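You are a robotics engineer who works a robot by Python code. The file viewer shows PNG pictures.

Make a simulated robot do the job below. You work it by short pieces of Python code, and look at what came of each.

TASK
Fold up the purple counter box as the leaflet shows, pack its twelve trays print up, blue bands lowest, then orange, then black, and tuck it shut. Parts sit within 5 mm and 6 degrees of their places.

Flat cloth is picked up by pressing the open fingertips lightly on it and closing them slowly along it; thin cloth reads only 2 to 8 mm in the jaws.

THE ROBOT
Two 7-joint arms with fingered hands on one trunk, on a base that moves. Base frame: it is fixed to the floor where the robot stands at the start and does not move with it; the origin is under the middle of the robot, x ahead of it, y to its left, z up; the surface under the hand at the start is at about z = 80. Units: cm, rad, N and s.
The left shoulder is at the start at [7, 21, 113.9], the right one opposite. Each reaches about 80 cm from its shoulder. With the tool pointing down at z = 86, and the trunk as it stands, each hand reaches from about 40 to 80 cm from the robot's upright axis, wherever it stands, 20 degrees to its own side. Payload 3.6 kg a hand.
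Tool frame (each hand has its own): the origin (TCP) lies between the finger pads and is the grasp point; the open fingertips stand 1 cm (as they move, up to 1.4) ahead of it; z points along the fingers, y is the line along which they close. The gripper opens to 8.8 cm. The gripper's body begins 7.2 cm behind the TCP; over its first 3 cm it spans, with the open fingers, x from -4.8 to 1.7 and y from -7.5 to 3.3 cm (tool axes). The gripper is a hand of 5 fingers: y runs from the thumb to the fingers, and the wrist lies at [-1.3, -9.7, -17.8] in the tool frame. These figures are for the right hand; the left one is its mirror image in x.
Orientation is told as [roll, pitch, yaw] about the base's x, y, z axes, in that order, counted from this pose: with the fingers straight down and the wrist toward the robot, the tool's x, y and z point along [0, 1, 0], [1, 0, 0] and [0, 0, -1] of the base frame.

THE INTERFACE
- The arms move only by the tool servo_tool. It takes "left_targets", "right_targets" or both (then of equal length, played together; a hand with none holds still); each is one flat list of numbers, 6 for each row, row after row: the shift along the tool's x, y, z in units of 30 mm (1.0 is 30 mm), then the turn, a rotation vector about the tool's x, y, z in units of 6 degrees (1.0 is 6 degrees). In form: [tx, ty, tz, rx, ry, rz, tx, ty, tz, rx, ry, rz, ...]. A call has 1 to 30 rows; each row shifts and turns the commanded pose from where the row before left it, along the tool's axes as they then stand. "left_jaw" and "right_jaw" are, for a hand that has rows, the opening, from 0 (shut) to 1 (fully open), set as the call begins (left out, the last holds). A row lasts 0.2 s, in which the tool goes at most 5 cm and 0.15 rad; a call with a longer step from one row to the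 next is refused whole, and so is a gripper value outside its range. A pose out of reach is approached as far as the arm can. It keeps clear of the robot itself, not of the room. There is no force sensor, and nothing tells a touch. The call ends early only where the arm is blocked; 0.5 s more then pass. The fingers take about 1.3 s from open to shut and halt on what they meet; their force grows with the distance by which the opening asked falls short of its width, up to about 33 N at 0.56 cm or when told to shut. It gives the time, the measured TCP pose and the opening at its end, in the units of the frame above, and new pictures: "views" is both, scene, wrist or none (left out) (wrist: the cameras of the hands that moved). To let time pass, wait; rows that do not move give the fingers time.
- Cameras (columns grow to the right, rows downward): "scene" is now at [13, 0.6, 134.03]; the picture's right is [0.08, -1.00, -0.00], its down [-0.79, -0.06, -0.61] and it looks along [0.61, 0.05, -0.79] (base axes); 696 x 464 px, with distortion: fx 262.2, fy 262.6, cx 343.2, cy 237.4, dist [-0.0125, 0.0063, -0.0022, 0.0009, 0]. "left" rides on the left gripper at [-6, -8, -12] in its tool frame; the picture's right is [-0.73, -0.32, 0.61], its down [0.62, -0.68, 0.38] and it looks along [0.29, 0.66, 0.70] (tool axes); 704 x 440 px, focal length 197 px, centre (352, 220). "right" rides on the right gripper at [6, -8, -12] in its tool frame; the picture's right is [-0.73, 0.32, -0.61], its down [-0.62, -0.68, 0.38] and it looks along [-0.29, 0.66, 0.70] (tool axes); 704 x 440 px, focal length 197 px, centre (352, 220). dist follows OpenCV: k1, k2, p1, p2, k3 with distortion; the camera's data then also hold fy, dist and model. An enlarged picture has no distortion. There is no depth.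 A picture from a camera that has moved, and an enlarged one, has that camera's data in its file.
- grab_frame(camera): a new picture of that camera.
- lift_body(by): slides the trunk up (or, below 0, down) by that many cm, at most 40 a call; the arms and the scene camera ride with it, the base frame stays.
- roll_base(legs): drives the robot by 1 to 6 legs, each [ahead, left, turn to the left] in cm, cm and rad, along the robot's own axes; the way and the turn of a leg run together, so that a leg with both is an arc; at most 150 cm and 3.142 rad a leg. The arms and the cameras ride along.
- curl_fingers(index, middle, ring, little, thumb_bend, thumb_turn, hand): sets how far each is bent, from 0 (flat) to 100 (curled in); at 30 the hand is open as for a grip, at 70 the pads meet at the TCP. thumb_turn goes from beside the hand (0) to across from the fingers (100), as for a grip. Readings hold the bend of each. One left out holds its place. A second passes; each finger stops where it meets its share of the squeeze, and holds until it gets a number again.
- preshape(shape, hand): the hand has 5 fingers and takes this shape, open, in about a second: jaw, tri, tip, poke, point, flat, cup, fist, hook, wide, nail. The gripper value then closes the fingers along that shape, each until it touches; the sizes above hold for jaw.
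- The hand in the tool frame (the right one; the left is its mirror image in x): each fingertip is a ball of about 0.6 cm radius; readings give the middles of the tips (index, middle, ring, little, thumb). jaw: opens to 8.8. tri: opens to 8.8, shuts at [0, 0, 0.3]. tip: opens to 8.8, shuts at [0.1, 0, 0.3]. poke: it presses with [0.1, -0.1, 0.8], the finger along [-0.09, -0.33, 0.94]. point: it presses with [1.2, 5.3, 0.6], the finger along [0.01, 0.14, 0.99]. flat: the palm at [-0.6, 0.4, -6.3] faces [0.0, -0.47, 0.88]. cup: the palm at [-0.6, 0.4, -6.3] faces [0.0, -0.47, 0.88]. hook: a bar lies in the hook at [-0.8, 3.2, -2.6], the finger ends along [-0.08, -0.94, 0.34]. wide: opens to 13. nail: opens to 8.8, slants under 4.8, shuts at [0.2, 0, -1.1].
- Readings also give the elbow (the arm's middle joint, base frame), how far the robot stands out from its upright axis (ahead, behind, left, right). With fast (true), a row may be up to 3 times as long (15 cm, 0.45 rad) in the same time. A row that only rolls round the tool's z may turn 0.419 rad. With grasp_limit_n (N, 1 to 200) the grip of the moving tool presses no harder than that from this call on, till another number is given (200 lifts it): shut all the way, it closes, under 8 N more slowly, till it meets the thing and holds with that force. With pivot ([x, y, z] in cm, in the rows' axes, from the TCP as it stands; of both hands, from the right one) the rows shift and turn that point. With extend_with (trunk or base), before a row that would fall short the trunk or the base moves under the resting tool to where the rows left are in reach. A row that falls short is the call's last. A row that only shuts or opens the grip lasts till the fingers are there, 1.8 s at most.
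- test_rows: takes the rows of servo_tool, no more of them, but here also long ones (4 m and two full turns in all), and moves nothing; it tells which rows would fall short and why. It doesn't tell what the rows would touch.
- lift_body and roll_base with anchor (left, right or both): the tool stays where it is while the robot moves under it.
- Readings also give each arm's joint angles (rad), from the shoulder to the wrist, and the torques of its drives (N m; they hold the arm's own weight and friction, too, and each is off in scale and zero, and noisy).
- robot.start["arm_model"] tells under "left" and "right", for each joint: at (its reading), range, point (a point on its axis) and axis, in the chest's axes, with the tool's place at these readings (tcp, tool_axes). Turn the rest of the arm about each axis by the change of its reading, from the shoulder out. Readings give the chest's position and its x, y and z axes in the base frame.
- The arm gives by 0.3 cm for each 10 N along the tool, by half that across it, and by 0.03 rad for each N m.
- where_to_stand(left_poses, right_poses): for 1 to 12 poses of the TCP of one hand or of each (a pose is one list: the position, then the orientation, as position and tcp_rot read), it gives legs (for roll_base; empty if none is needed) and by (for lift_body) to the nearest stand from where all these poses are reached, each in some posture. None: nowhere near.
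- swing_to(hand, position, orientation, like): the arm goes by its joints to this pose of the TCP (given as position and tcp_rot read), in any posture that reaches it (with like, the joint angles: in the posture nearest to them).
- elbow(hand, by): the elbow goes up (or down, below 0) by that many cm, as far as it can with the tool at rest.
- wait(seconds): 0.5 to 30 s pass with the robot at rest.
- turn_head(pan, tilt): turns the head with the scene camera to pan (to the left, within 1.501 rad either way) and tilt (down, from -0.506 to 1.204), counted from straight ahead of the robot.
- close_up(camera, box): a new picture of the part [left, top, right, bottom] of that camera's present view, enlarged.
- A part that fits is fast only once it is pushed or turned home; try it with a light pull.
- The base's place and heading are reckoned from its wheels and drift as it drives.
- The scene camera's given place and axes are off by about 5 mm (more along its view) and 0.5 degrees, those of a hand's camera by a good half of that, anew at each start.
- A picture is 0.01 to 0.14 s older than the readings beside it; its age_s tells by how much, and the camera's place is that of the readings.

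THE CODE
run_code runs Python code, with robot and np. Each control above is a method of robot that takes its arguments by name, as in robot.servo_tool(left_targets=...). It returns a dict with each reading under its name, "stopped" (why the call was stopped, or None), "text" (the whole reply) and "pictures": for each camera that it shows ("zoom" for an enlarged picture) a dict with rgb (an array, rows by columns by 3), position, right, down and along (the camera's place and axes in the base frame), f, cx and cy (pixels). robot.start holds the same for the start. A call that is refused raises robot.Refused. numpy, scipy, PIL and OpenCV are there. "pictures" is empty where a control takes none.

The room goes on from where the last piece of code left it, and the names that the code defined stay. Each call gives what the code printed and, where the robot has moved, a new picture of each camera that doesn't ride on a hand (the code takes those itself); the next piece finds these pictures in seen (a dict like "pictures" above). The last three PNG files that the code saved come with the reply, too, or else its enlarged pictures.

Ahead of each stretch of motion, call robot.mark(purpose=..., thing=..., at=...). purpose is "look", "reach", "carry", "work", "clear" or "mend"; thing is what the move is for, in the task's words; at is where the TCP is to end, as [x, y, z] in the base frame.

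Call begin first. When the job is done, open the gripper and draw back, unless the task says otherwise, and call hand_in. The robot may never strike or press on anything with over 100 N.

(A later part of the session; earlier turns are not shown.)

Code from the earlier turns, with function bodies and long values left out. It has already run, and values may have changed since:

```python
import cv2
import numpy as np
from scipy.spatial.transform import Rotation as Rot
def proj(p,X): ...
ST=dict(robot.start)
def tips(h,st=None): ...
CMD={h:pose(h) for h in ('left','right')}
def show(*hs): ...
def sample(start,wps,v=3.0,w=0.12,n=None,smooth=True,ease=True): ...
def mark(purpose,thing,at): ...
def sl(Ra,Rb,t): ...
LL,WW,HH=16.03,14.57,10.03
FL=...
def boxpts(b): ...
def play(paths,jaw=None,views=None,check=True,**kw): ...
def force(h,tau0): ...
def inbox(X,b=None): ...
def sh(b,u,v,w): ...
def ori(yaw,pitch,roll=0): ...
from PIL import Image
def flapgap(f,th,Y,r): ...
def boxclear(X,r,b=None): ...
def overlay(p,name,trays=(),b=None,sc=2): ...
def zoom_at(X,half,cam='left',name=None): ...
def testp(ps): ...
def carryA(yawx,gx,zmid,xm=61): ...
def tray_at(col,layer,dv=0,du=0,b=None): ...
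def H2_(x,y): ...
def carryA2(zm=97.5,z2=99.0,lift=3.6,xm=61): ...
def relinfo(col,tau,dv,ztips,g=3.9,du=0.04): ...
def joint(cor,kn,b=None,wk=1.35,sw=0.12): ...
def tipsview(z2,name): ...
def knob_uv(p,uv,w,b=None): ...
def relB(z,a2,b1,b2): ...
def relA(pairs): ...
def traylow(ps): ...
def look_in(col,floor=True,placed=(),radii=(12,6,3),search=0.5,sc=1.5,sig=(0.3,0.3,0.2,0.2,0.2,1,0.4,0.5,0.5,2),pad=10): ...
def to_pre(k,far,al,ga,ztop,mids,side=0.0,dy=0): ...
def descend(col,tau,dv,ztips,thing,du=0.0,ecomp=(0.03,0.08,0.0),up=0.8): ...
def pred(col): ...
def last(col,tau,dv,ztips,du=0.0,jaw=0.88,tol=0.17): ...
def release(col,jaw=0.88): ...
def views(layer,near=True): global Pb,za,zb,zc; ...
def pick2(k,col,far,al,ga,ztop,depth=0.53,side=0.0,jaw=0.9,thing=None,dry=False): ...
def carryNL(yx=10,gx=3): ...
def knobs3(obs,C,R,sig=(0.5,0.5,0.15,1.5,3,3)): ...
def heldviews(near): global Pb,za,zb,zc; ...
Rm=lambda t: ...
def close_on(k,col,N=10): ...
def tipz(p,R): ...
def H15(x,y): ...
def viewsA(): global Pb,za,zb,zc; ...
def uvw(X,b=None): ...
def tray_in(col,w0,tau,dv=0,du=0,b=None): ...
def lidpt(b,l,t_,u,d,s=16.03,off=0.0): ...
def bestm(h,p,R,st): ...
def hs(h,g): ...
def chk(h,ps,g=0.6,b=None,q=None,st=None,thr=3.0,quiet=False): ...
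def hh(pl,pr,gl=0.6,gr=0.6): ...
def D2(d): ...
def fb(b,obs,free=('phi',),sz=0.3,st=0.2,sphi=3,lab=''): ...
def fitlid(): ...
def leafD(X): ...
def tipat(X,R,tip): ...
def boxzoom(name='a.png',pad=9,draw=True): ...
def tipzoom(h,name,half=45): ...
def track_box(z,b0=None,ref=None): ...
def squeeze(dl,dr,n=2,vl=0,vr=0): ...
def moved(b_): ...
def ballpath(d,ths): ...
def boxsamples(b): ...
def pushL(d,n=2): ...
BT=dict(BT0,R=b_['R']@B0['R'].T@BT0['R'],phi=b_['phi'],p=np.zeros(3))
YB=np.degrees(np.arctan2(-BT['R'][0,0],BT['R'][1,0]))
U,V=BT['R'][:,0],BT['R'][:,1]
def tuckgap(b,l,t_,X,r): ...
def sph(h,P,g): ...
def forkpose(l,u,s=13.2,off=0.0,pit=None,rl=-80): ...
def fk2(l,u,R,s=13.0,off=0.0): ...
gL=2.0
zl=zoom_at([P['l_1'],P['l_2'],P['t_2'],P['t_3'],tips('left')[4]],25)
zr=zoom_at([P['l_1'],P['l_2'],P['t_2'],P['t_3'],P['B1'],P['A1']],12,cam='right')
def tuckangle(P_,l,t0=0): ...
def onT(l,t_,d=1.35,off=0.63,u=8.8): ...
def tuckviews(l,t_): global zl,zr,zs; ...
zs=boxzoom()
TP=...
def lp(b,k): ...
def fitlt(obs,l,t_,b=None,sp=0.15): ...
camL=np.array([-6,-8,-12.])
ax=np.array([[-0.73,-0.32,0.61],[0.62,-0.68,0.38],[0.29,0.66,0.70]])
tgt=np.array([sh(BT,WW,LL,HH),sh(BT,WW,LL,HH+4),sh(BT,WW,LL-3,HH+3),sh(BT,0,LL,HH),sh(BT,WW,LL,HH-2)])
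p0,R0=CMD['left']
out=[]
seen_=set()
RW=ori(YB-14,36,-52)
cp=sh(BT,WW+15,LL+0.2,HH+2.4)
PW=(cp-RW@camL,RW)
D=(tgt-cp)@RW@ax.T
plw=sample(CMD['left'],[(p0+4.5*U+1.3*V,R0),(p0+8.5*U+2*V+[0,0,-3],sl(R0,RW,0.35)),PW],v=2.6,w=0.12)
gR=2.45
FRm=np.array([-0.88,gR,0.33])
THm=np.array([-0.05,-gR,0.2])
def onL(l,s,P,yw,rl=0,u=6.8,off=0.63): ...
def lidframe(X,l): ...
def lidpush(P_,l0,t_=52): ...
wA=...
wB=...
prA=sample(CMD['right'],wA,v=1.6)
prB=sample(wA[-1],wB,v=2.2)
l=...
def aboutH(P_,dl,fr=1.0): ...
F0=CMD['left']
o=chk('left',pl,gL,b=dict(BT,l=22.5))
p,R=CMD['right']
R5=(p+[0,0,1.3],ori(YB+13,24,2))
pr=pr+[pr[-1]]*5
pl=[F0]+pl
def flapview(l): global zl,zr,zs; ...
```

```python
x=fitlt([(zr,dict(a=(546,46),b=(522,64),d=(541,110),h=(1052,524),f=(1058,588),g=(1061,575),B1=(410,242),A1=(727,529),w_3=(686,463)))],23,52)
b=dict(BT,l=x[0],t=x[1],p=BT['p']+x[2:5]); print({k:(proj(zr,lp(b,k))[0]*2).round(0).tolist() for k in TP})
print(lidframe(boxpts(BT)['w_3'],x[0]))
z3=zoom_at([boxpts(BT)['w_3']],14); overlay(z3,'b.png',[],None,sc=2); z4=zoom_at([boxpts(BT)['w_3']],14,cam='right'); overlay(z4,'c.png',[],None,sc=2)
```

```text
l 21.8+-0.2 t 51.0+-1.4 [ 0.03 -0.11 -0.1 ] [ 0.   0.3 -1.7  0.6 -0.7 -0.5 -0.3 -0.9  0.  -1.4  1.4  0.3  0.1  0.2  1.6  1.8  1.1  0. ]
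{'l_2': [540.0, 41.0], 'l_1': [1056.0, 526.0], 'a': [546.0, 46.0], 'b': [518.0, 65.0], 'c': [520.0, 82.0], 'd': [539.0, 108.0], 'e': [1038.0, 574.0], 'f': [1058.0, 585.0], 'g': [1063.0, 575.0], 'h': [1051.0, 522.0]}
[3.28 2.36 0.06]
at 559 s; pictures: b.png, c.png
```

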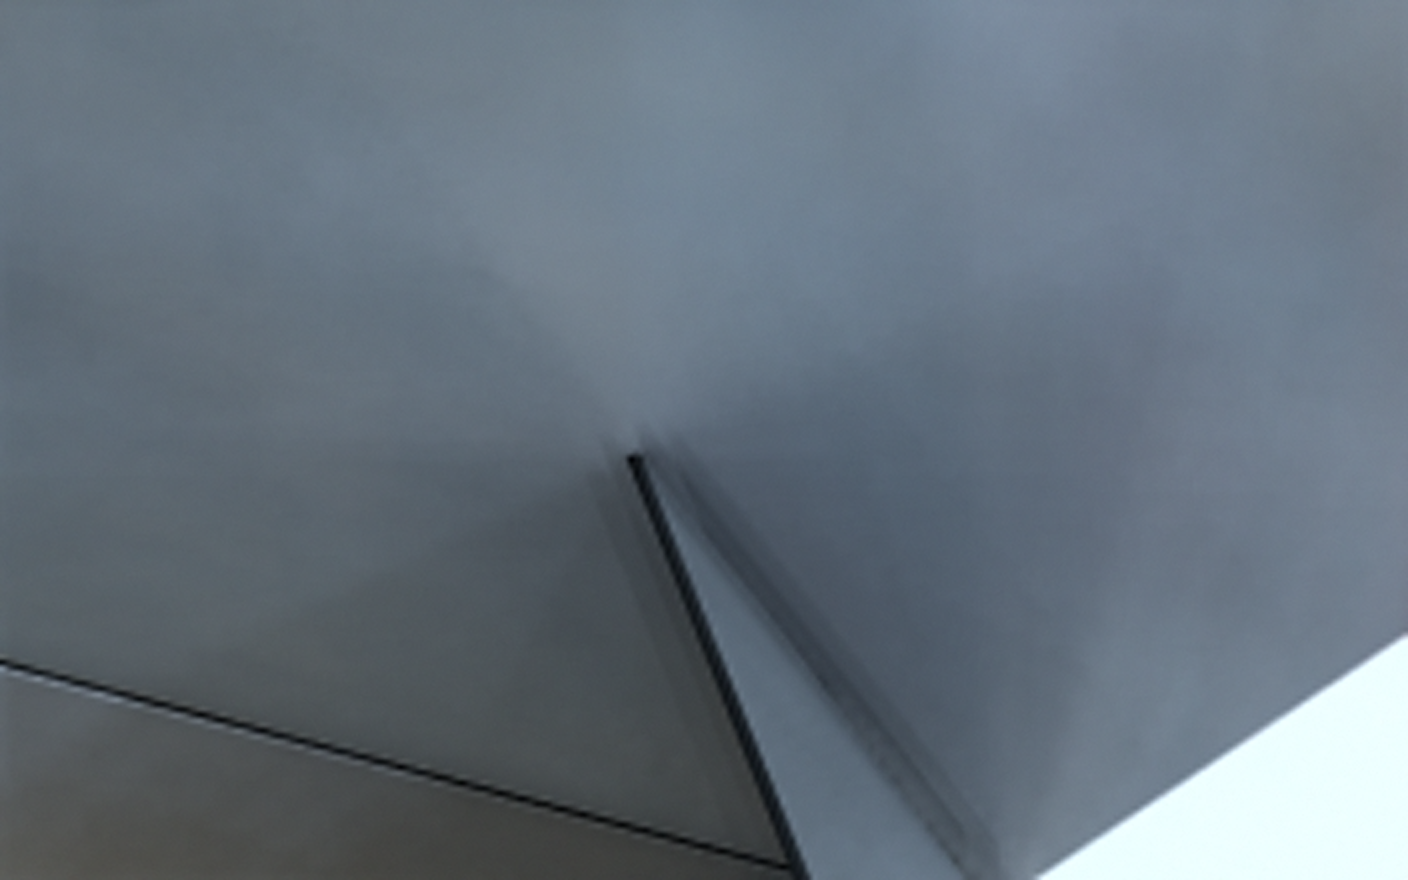

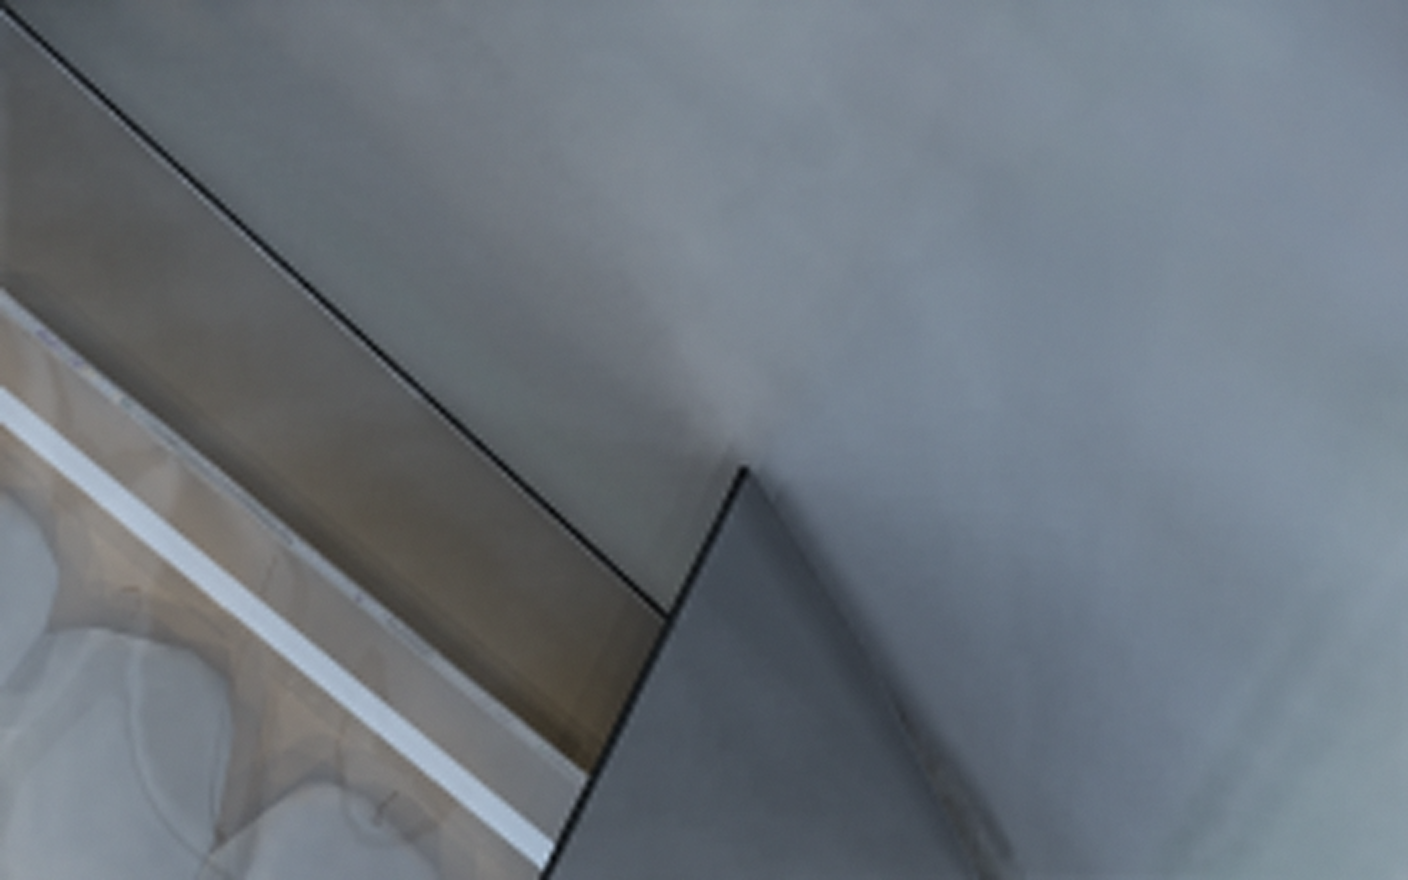

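```python
F1=CMD['left']; tauL=np.array(ST['left_joint torques']); play({'left':sample(F1,[aboutH(F1,4.5,0.3)],n=2)}); show('left'); print(force('left',tauL).round(1))
flapview(26); z3=zoom_at([boxpts(BT)['w_3']],14); overlay(z3,'b.png',[],None,sc=2)
```

```text
left p [63.08 20.44 99.97] z [ 0.39 -0.9  -0.2 ] y [0.88 0.3  0.36] err [-0.29  0.05  0.01] 0.0deg gap 2.7 q [-0.11  0.56 -0.06  1.82 -0.73 -0.02  2.43]
[-3.2  1.7  0. ]
at 559 s; pictures: scene, c.png, a.png, b.png
```

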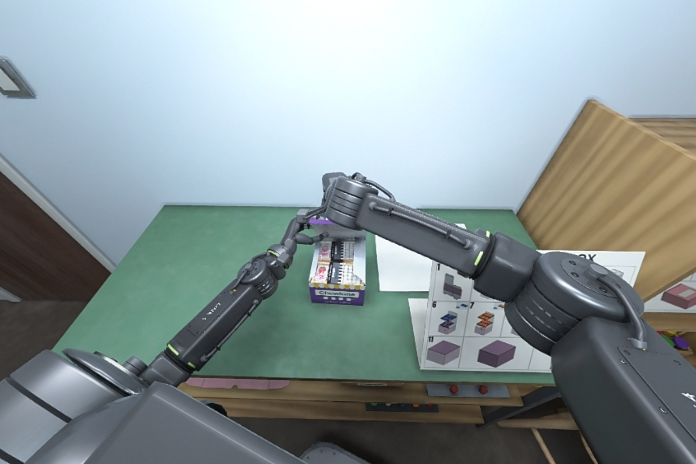

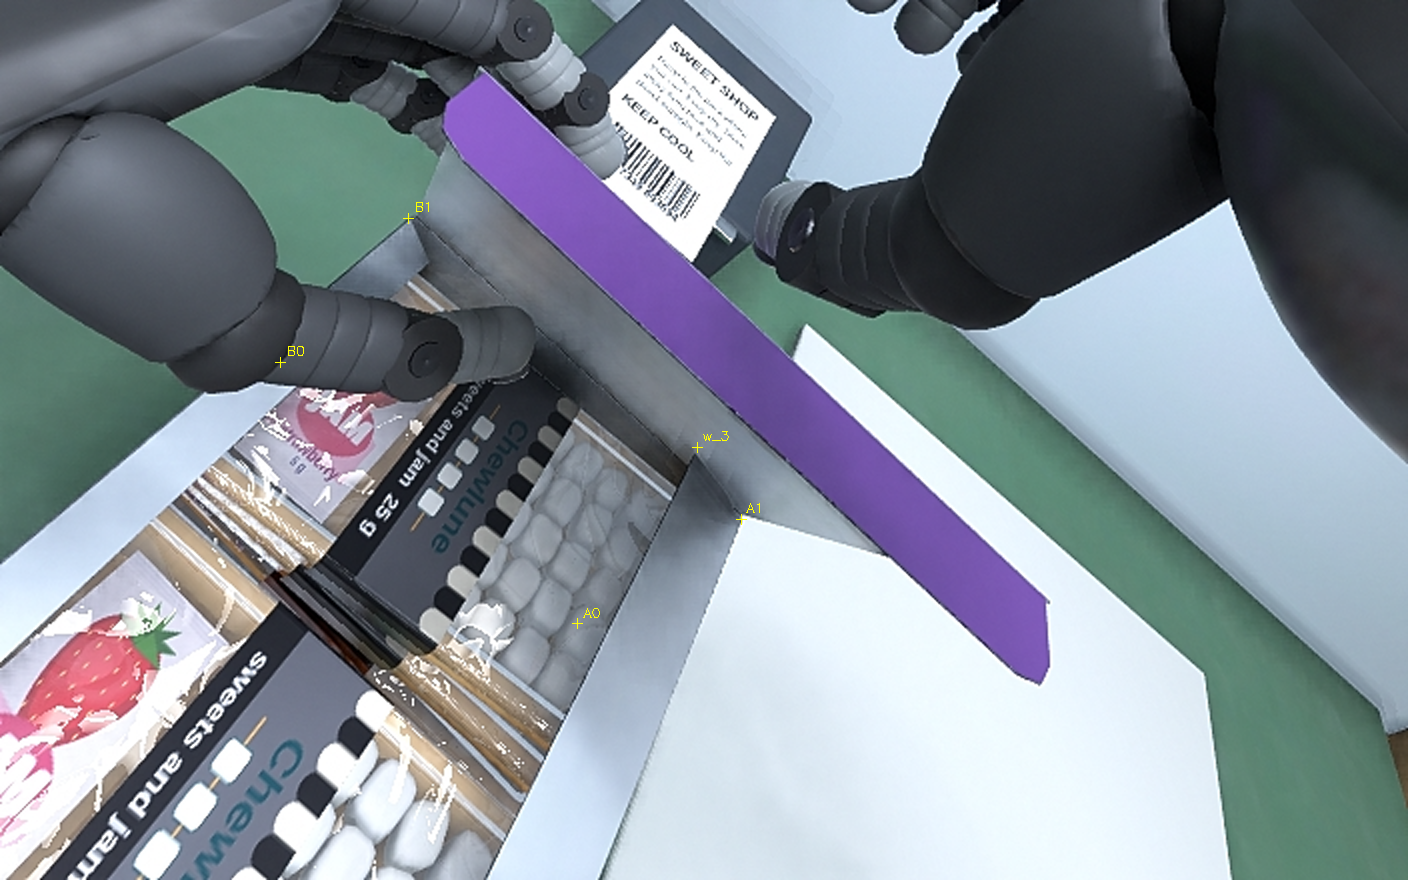

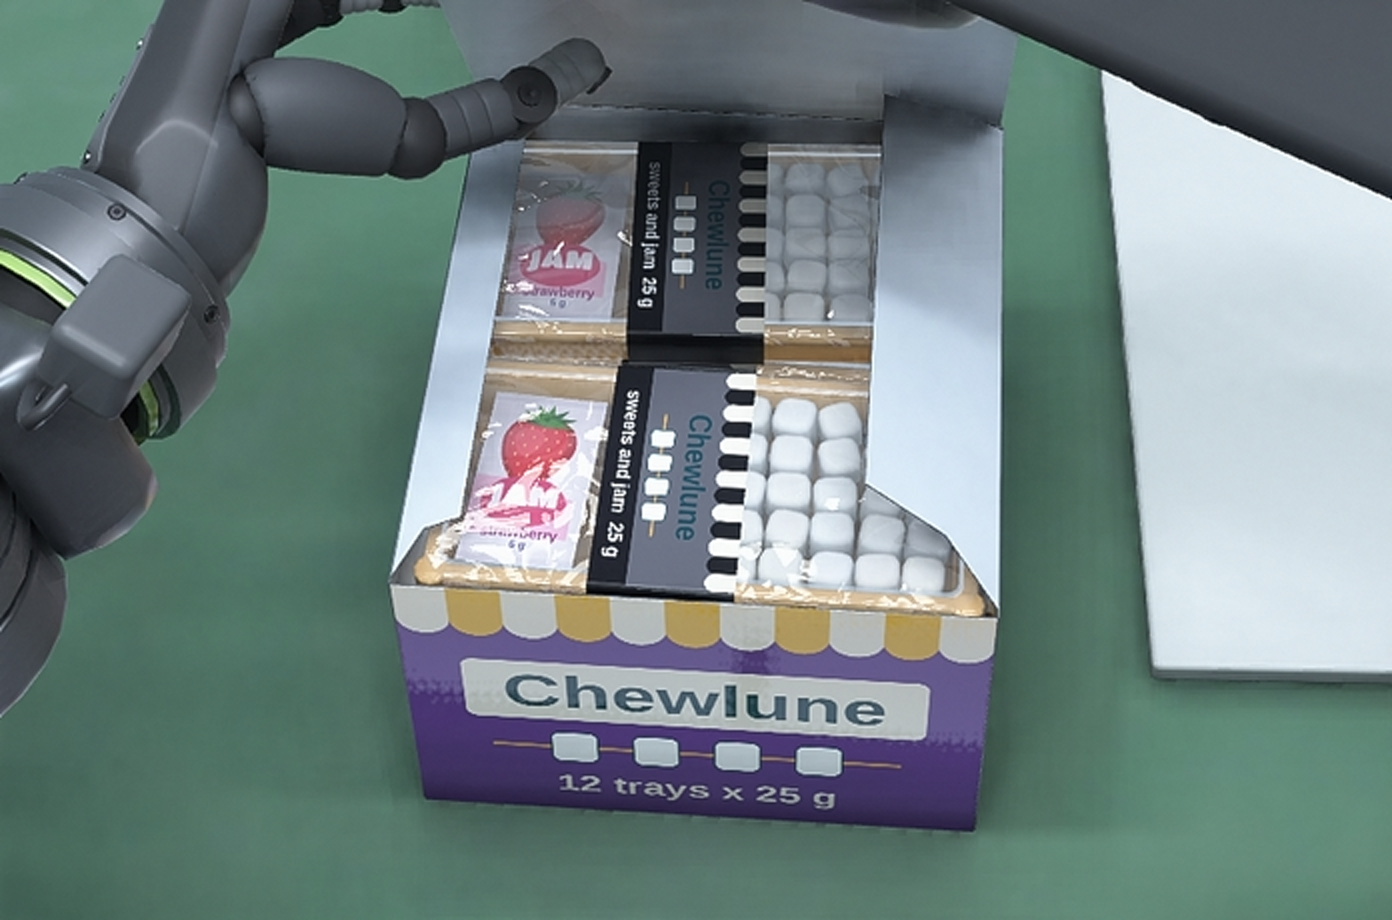

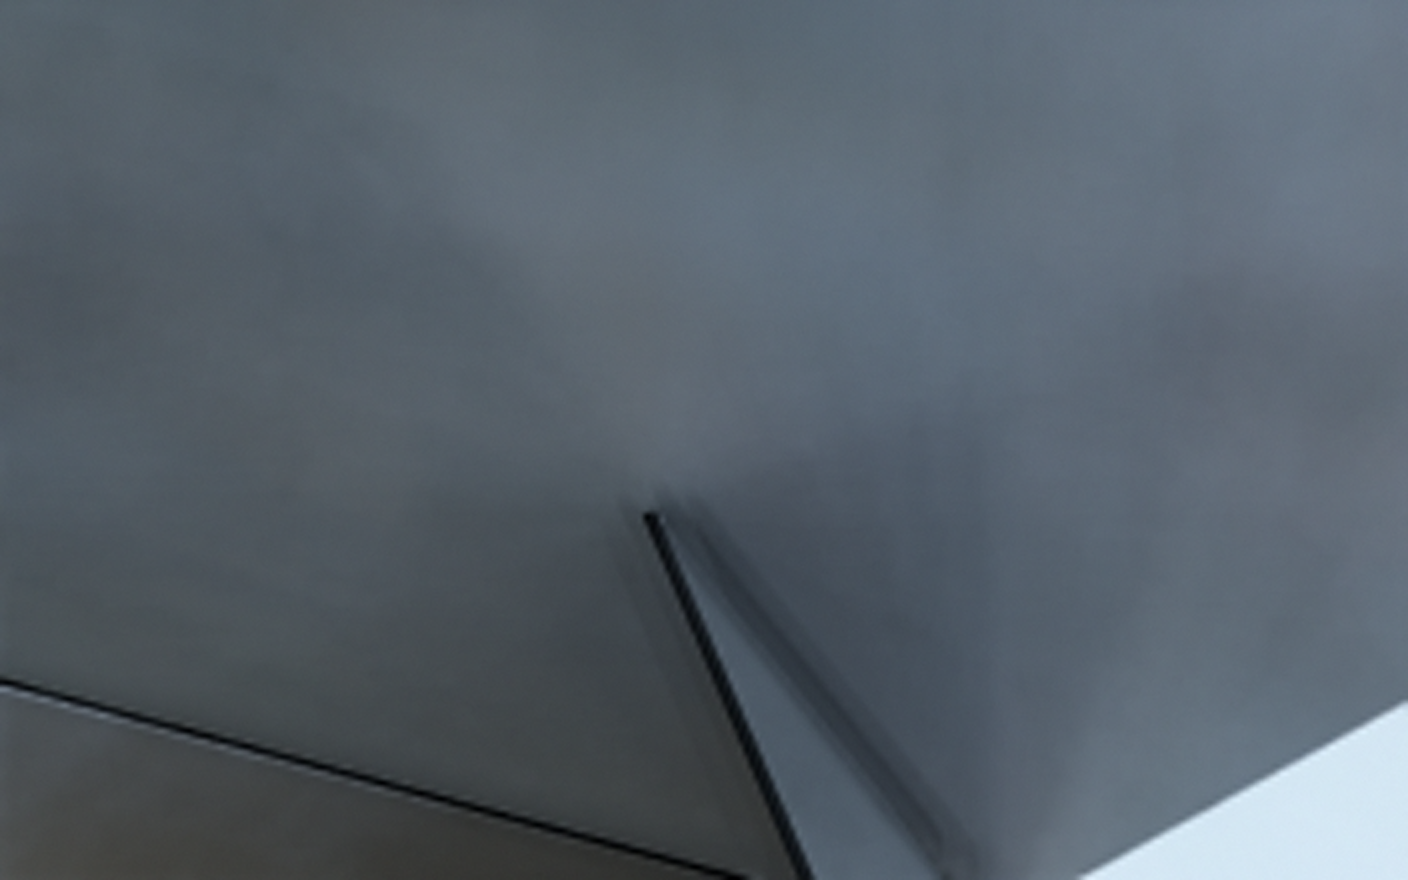

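```python
import inspect
show()
for c,n in (('scene','a.png'),('left','b.png'),('right','c.png')):
    p=robot.grab_frame(camera=c)['pictures'][c]
    Image.fromarray(cv2.resize(np.asarray(p['rgb']).astype(np.uint8),None,fx=2,fy=2,interpolation=cv2.INTER_CUBIC)).save(n)
print(FL)
print([np.round(uvw(x,BT),2) for x in tips('left')])
print([np.round(uvw(x,BT),2) for x in tips('right')])
```

```text
left p [63.08 20.44 99.97] z [ 0.39 -0.9  -0.2 ] y [0.88 0.3  0.36] err [-0.29  0.05  0.01] 0.0deg gap 2.7 q [-0.11  0.56 -0.06  1.82 -0.73 -0.02  2.43]
right p [ 62.63  18.07 108.42] z [ 0.4   0.09 -0.91] y [0.9  0.14 0.41] err [ 0.04 -0.13 -0.02] 0.2deg gap 3.48 q [ 1.36 -0.15 -1.48  1.31  0.42 -1.    1.16]
{'N': ('B', 'C', 0, [(0.2, 0), (0.45, 6.2), (1.83, 6.06), (2.04, 7.43), (4.53, 7.43), (4.72, 5.84), (11.27, 5.85), (11.5, 6.62), (15.44, 6.61), (15.83, 0)]), 'T': ('D', 'A', 0, [(0.2, 0), (0.4, 6.05), (4.4, 6.03), (4.99, 9.15), (11.03, 9.15), (11.6, 6.03), (15.63, 6.05), (15.83, 0)]), 'F': ('C', 'D', 0, [(0.34, 0), (0.85, 5.0), (2.71, 5.22), (2.83, 5.76), (12.52, 5.78), (14.23, 0)]), 'K': ('A', 'B', 0, [(0.34, 0), (2.05, 5.78), (11.74, 5.76), (11.86, 5.22), (13.72, 5.0), (14.23, 0)]), 'w': ('D', 'A', 1, [(0.27, 0), (1.63, 1.54), (2.0, 3.95), (15.2, 3.95), (15.8, 0)]), 'n': ('B', 'C', 1, [(0.23, 0), (0.8, 1.4), (14.0, 1.4), (14.46, 0.6), (15.76, 0)]), 'l': ('A', 'B', 1, [(0.1, 0), (0.1, 16.03), (14.47, 16.03), (14.47, 0)])}
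[array([12.06,  4.1 , 21.04]), array([12.54,  3.78, 19.63]), array([13.24,  3.47, 18.56]), array([14.62,  3.57, 17.59]), array([10.67,  7.39, 19.17])]
[array([10.33,  3.92, 29.01]), array([ 8.99,  3.64, 28.93]), array([ 7.48,  3.23, 29.24]), array([ 6.34,  3.3 , 30.2 ]), array([ 8.82,  8.22, 27.19])]
at 559 s; pictures: a.png, b.png, c.png
```

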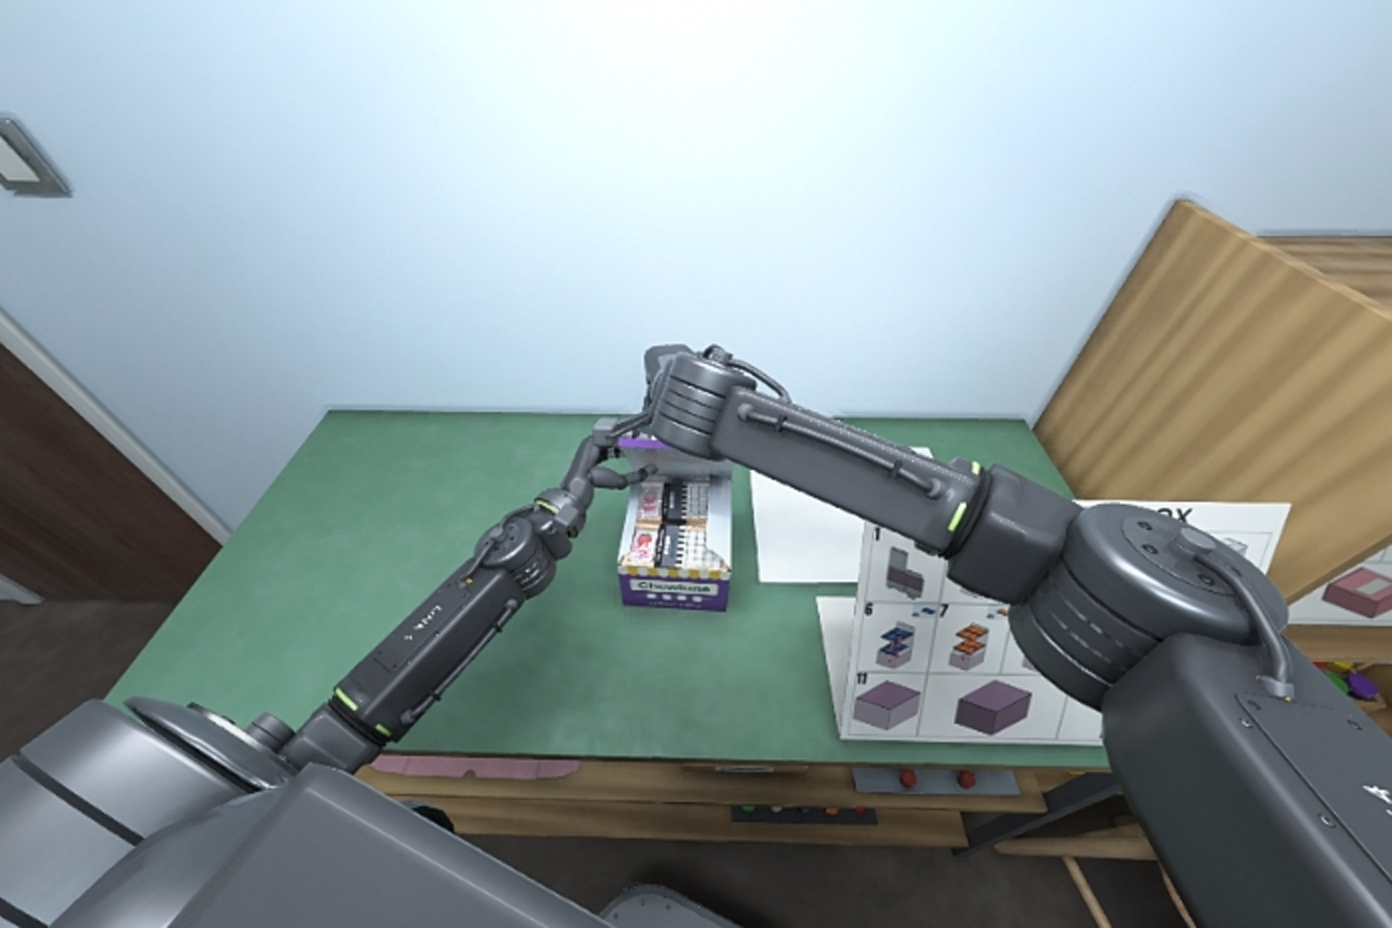

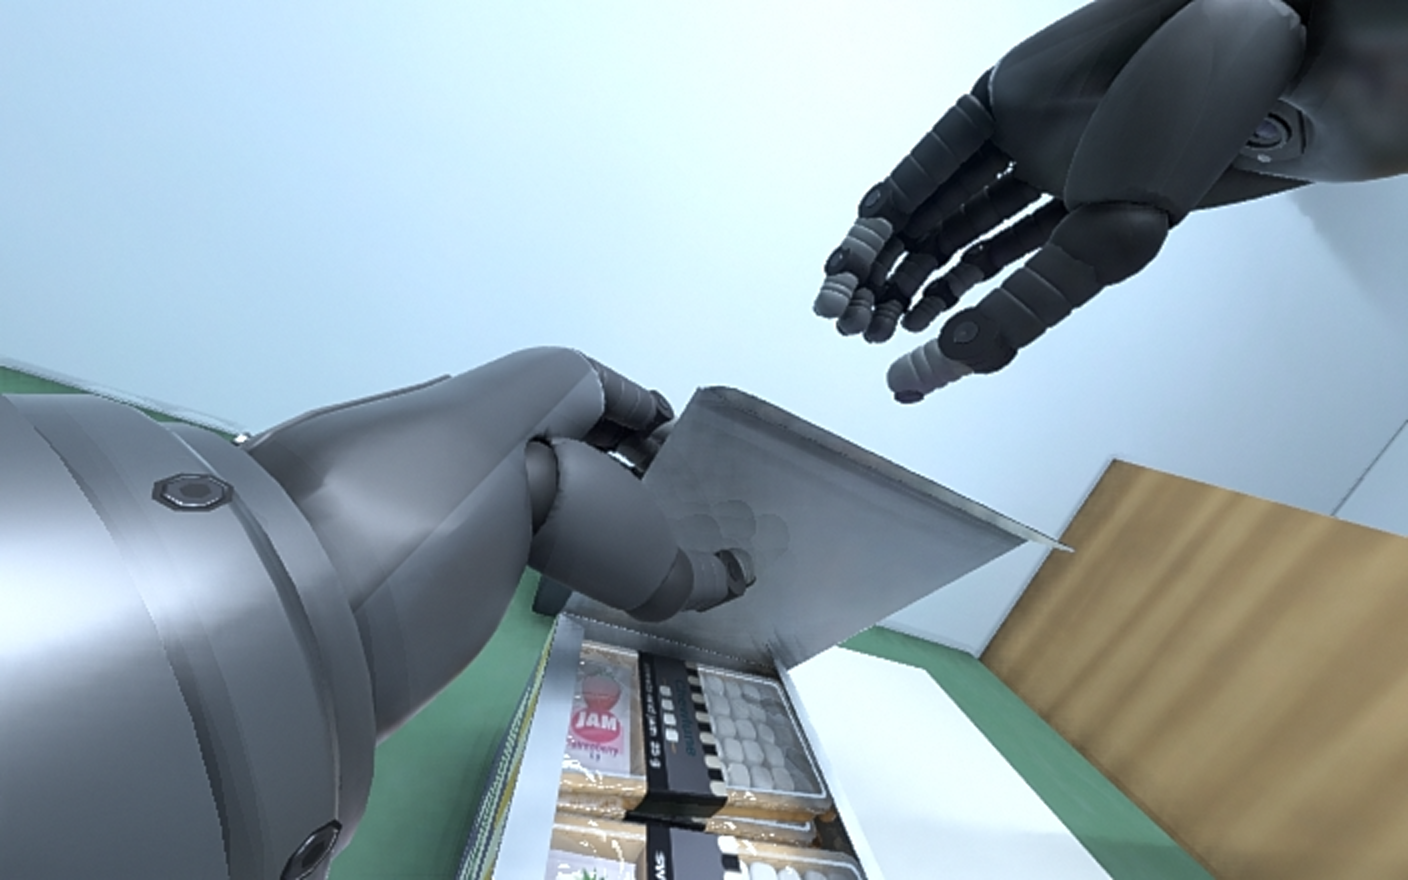

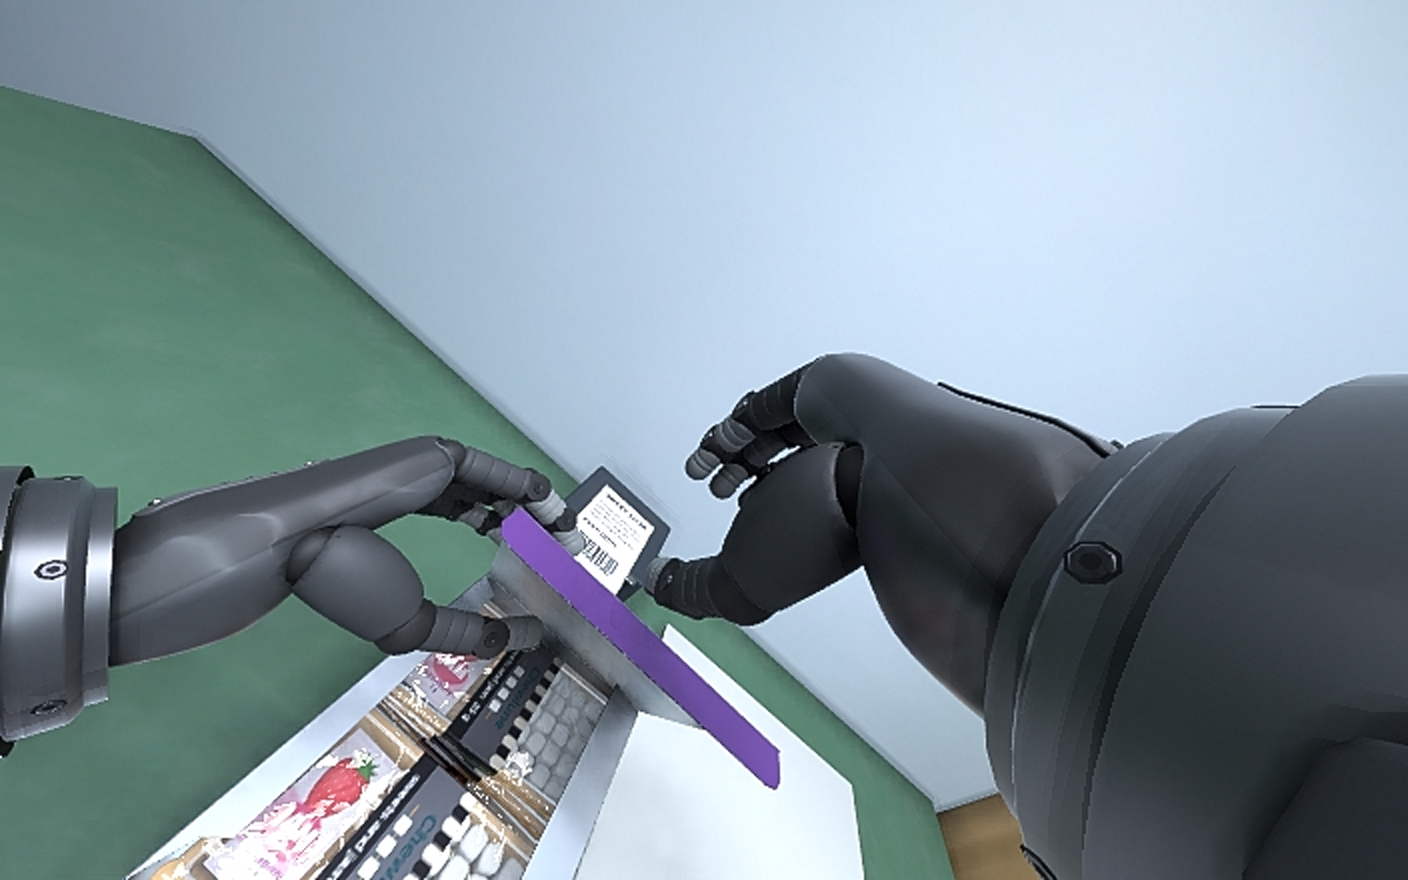

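```python
BT['l']=26
flapview(26)
P=boxpts(BT)
print({k:(proj(zs,P[k])[0]*2).round(0) for k in ('w_1','w_2','w_3','A1','D1','B1','C1','l_1','l_2')})
print({k:(proj(zr,P[k])[0]*2).round(0) for k in ('w_1','w_2','w_3','A1','D1','B1','C1','l_1','l_2')})
print({k:(proj(zl,P[k])[0]*2).round(0) for k in ('w_1','w_2','w_3','A1','D1','B1','C1','l_1','l_2')})
print(lidframe(P['w_3'],26))
```

```text
{'w_1': array([949., 532.]), 'w_2': array([867., 482.]), 'w_3': array([889.,  85.]), 'A1': array([1006.,  125.]), 'D1': array([999., 613.]), 'B1': array([485., 100.]), 'C1': array([392., 579.]), 'l_1': array([1037.,  -91.]), 'l_2': array([ 399., -119.])}
{'w_1': array([ 391., 1266.]), 'w_2': array([ 354., 1147.]), 'w_3': array([696., 446.]), 'A1': array([740., 518.]), 'D1': array([ 347., 1505.]), 'B1': array([408., 217.]), 'C1': array([-418.,  913.]), 'l_1': array([1058.,  574.]), 'l_2': array([494.,  47.])}
{'w_1': array([1570., 2124.]), 'w_2': array([1392., 1870.]), 'w_3': array([649., 168.]), 'A1': array([759., 312.]), 'D1': array([1904., 2761.]), 'B1': array([-274.,   31.]), 'C1': array([-1080.,  3287.]), 'l_1': array([1814., -343.]), 'l_2': array([  354., -1022.])}
[3.28 2.35 0.23]
at 559 s; pictures: c.png, b.png, a.png
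```

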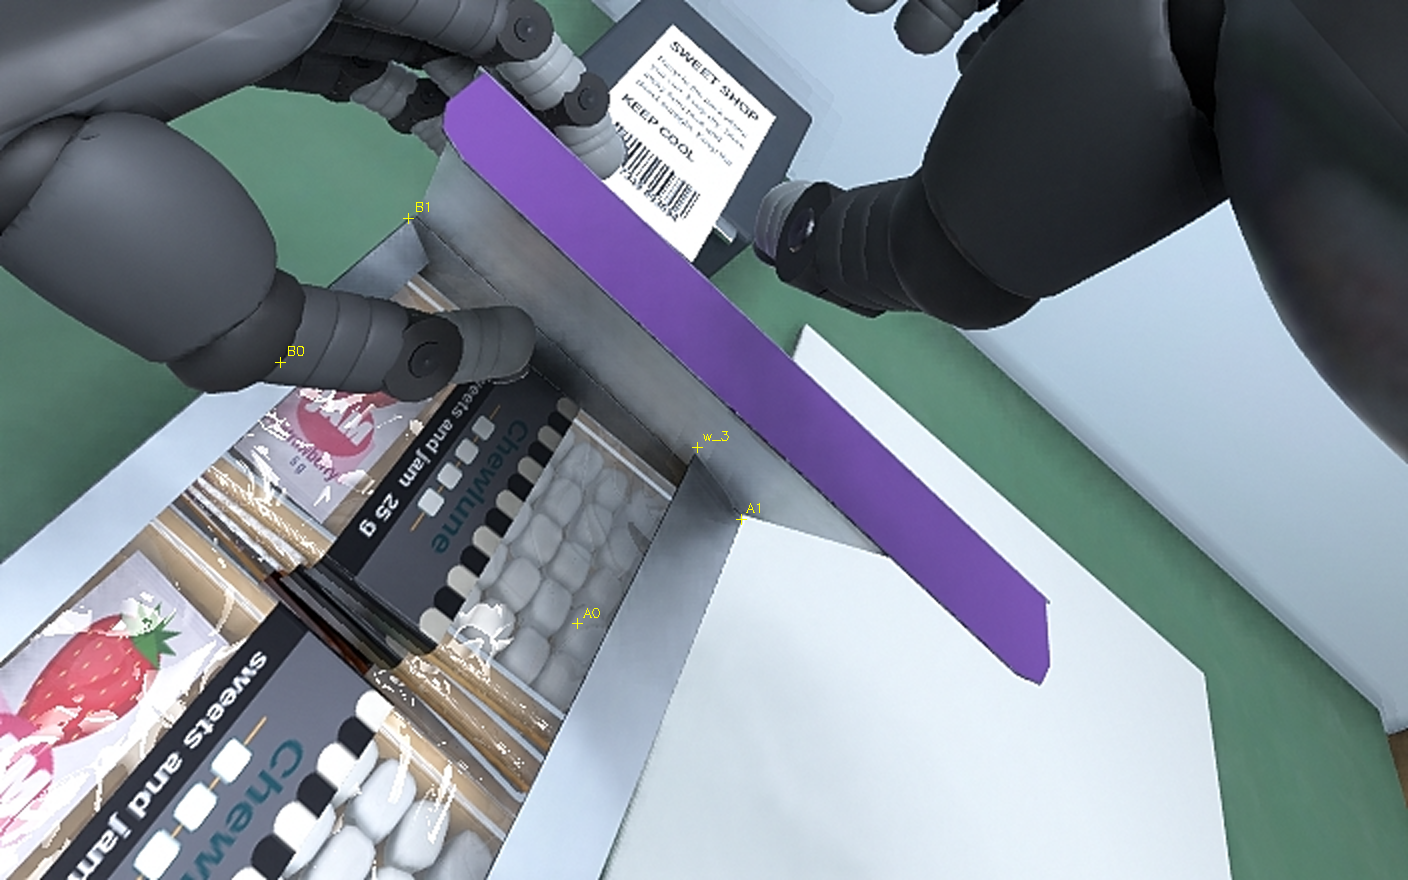

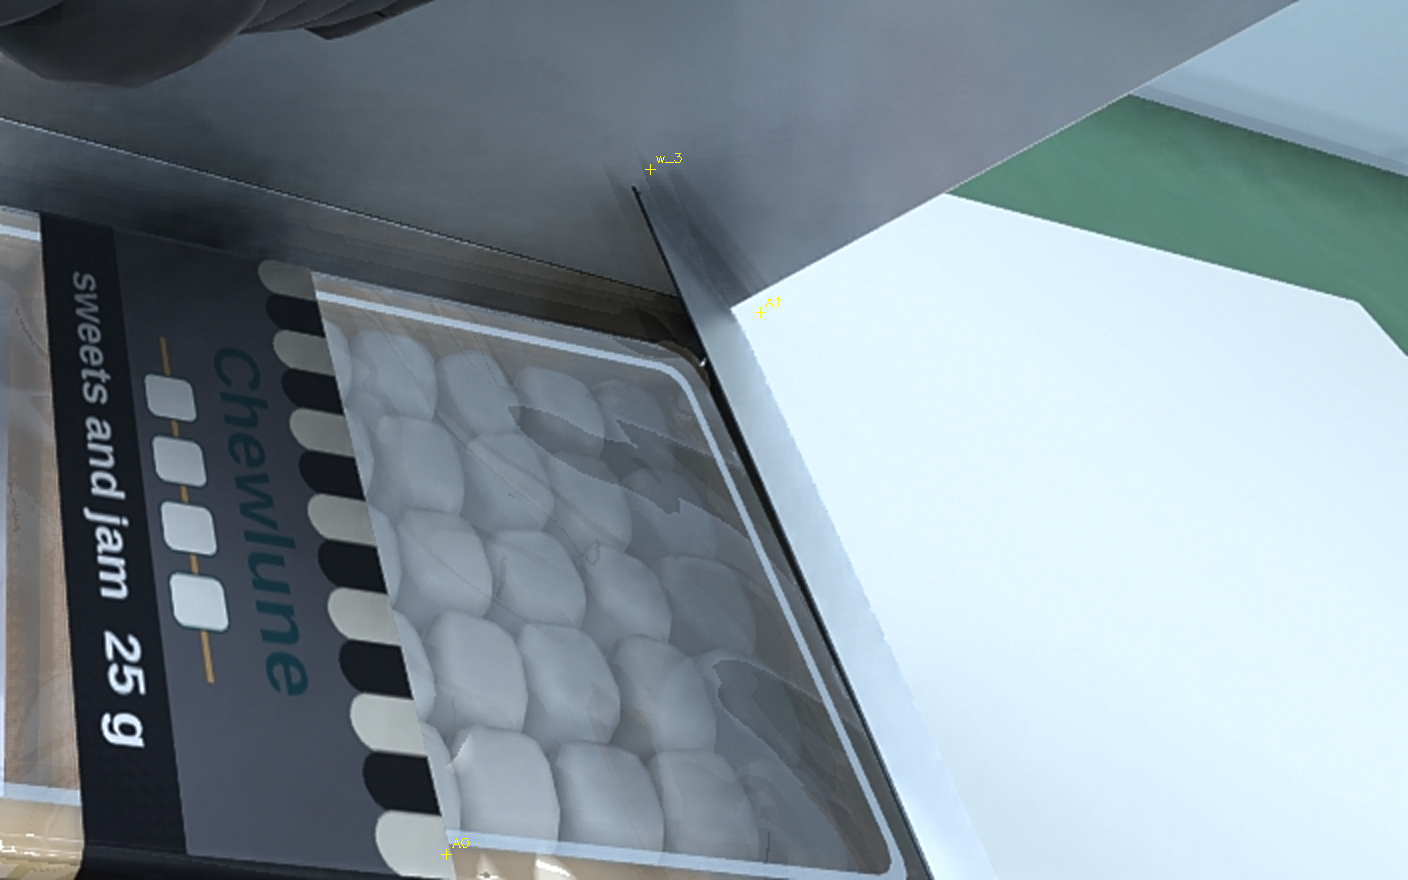

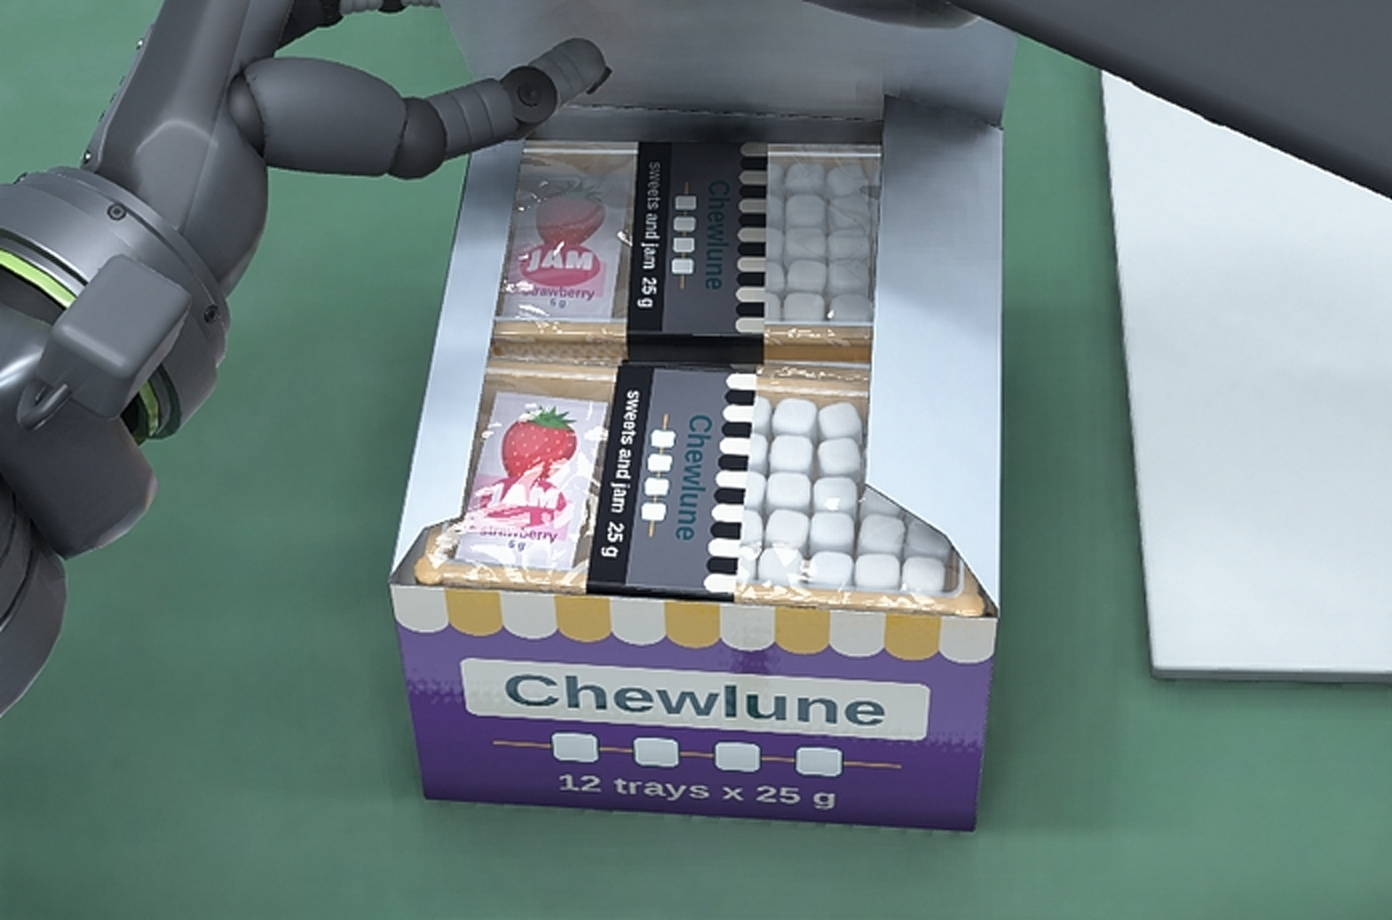

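```python
P=boxpts(BT)
def enh(z,name,sc=2,gam=0.8):
    im=np.asarray(z['rgb']).astype(np.float32); lo,hi=np.percentile(im,1),np.percentile(im,80); im=np.clip((im-lo)/(hi-lo),0,1)**gam*255
    Image.fromarray(cv2.resize(im.astype(np.uint8),None,fx=sc,fy=sc,interpolation=cv2.INTER_CUBIC)).save(name)
z1=zoom_at([P['w_3'],P['A1']],12,cam='left'); enh(z1,'b.png')
z2=zoom_at([P['w_3'],P['A1']],12,cam='right'); enh(z2,'c.png')
z3=zoom_at([P['w_3'],P['A1']],12,cam='scene'); enh(z3,'a.png')
for z in (z1,z2,z3): print({k:(proj(z,P[k])[0]*2).round(0) for k in ('w_3','w_4','A1')}, z['f'])
```

```text
{'w_3': array([570., 278.]), 'w_4': array([857., 666.]), 'A1': array([841., 632.])} 2223.0
{'w_3': array([612., 276.]), 'w_4': array([815., 668.]), 'A1': array([829., 635.])} 2114.6
{'w_3': array([528., 427.]), 'w_4': array([867., 560.]), 'A1': array([867., 543.])} 4064.5
at 559 s; pictures: b.png, c.png, a.png
```

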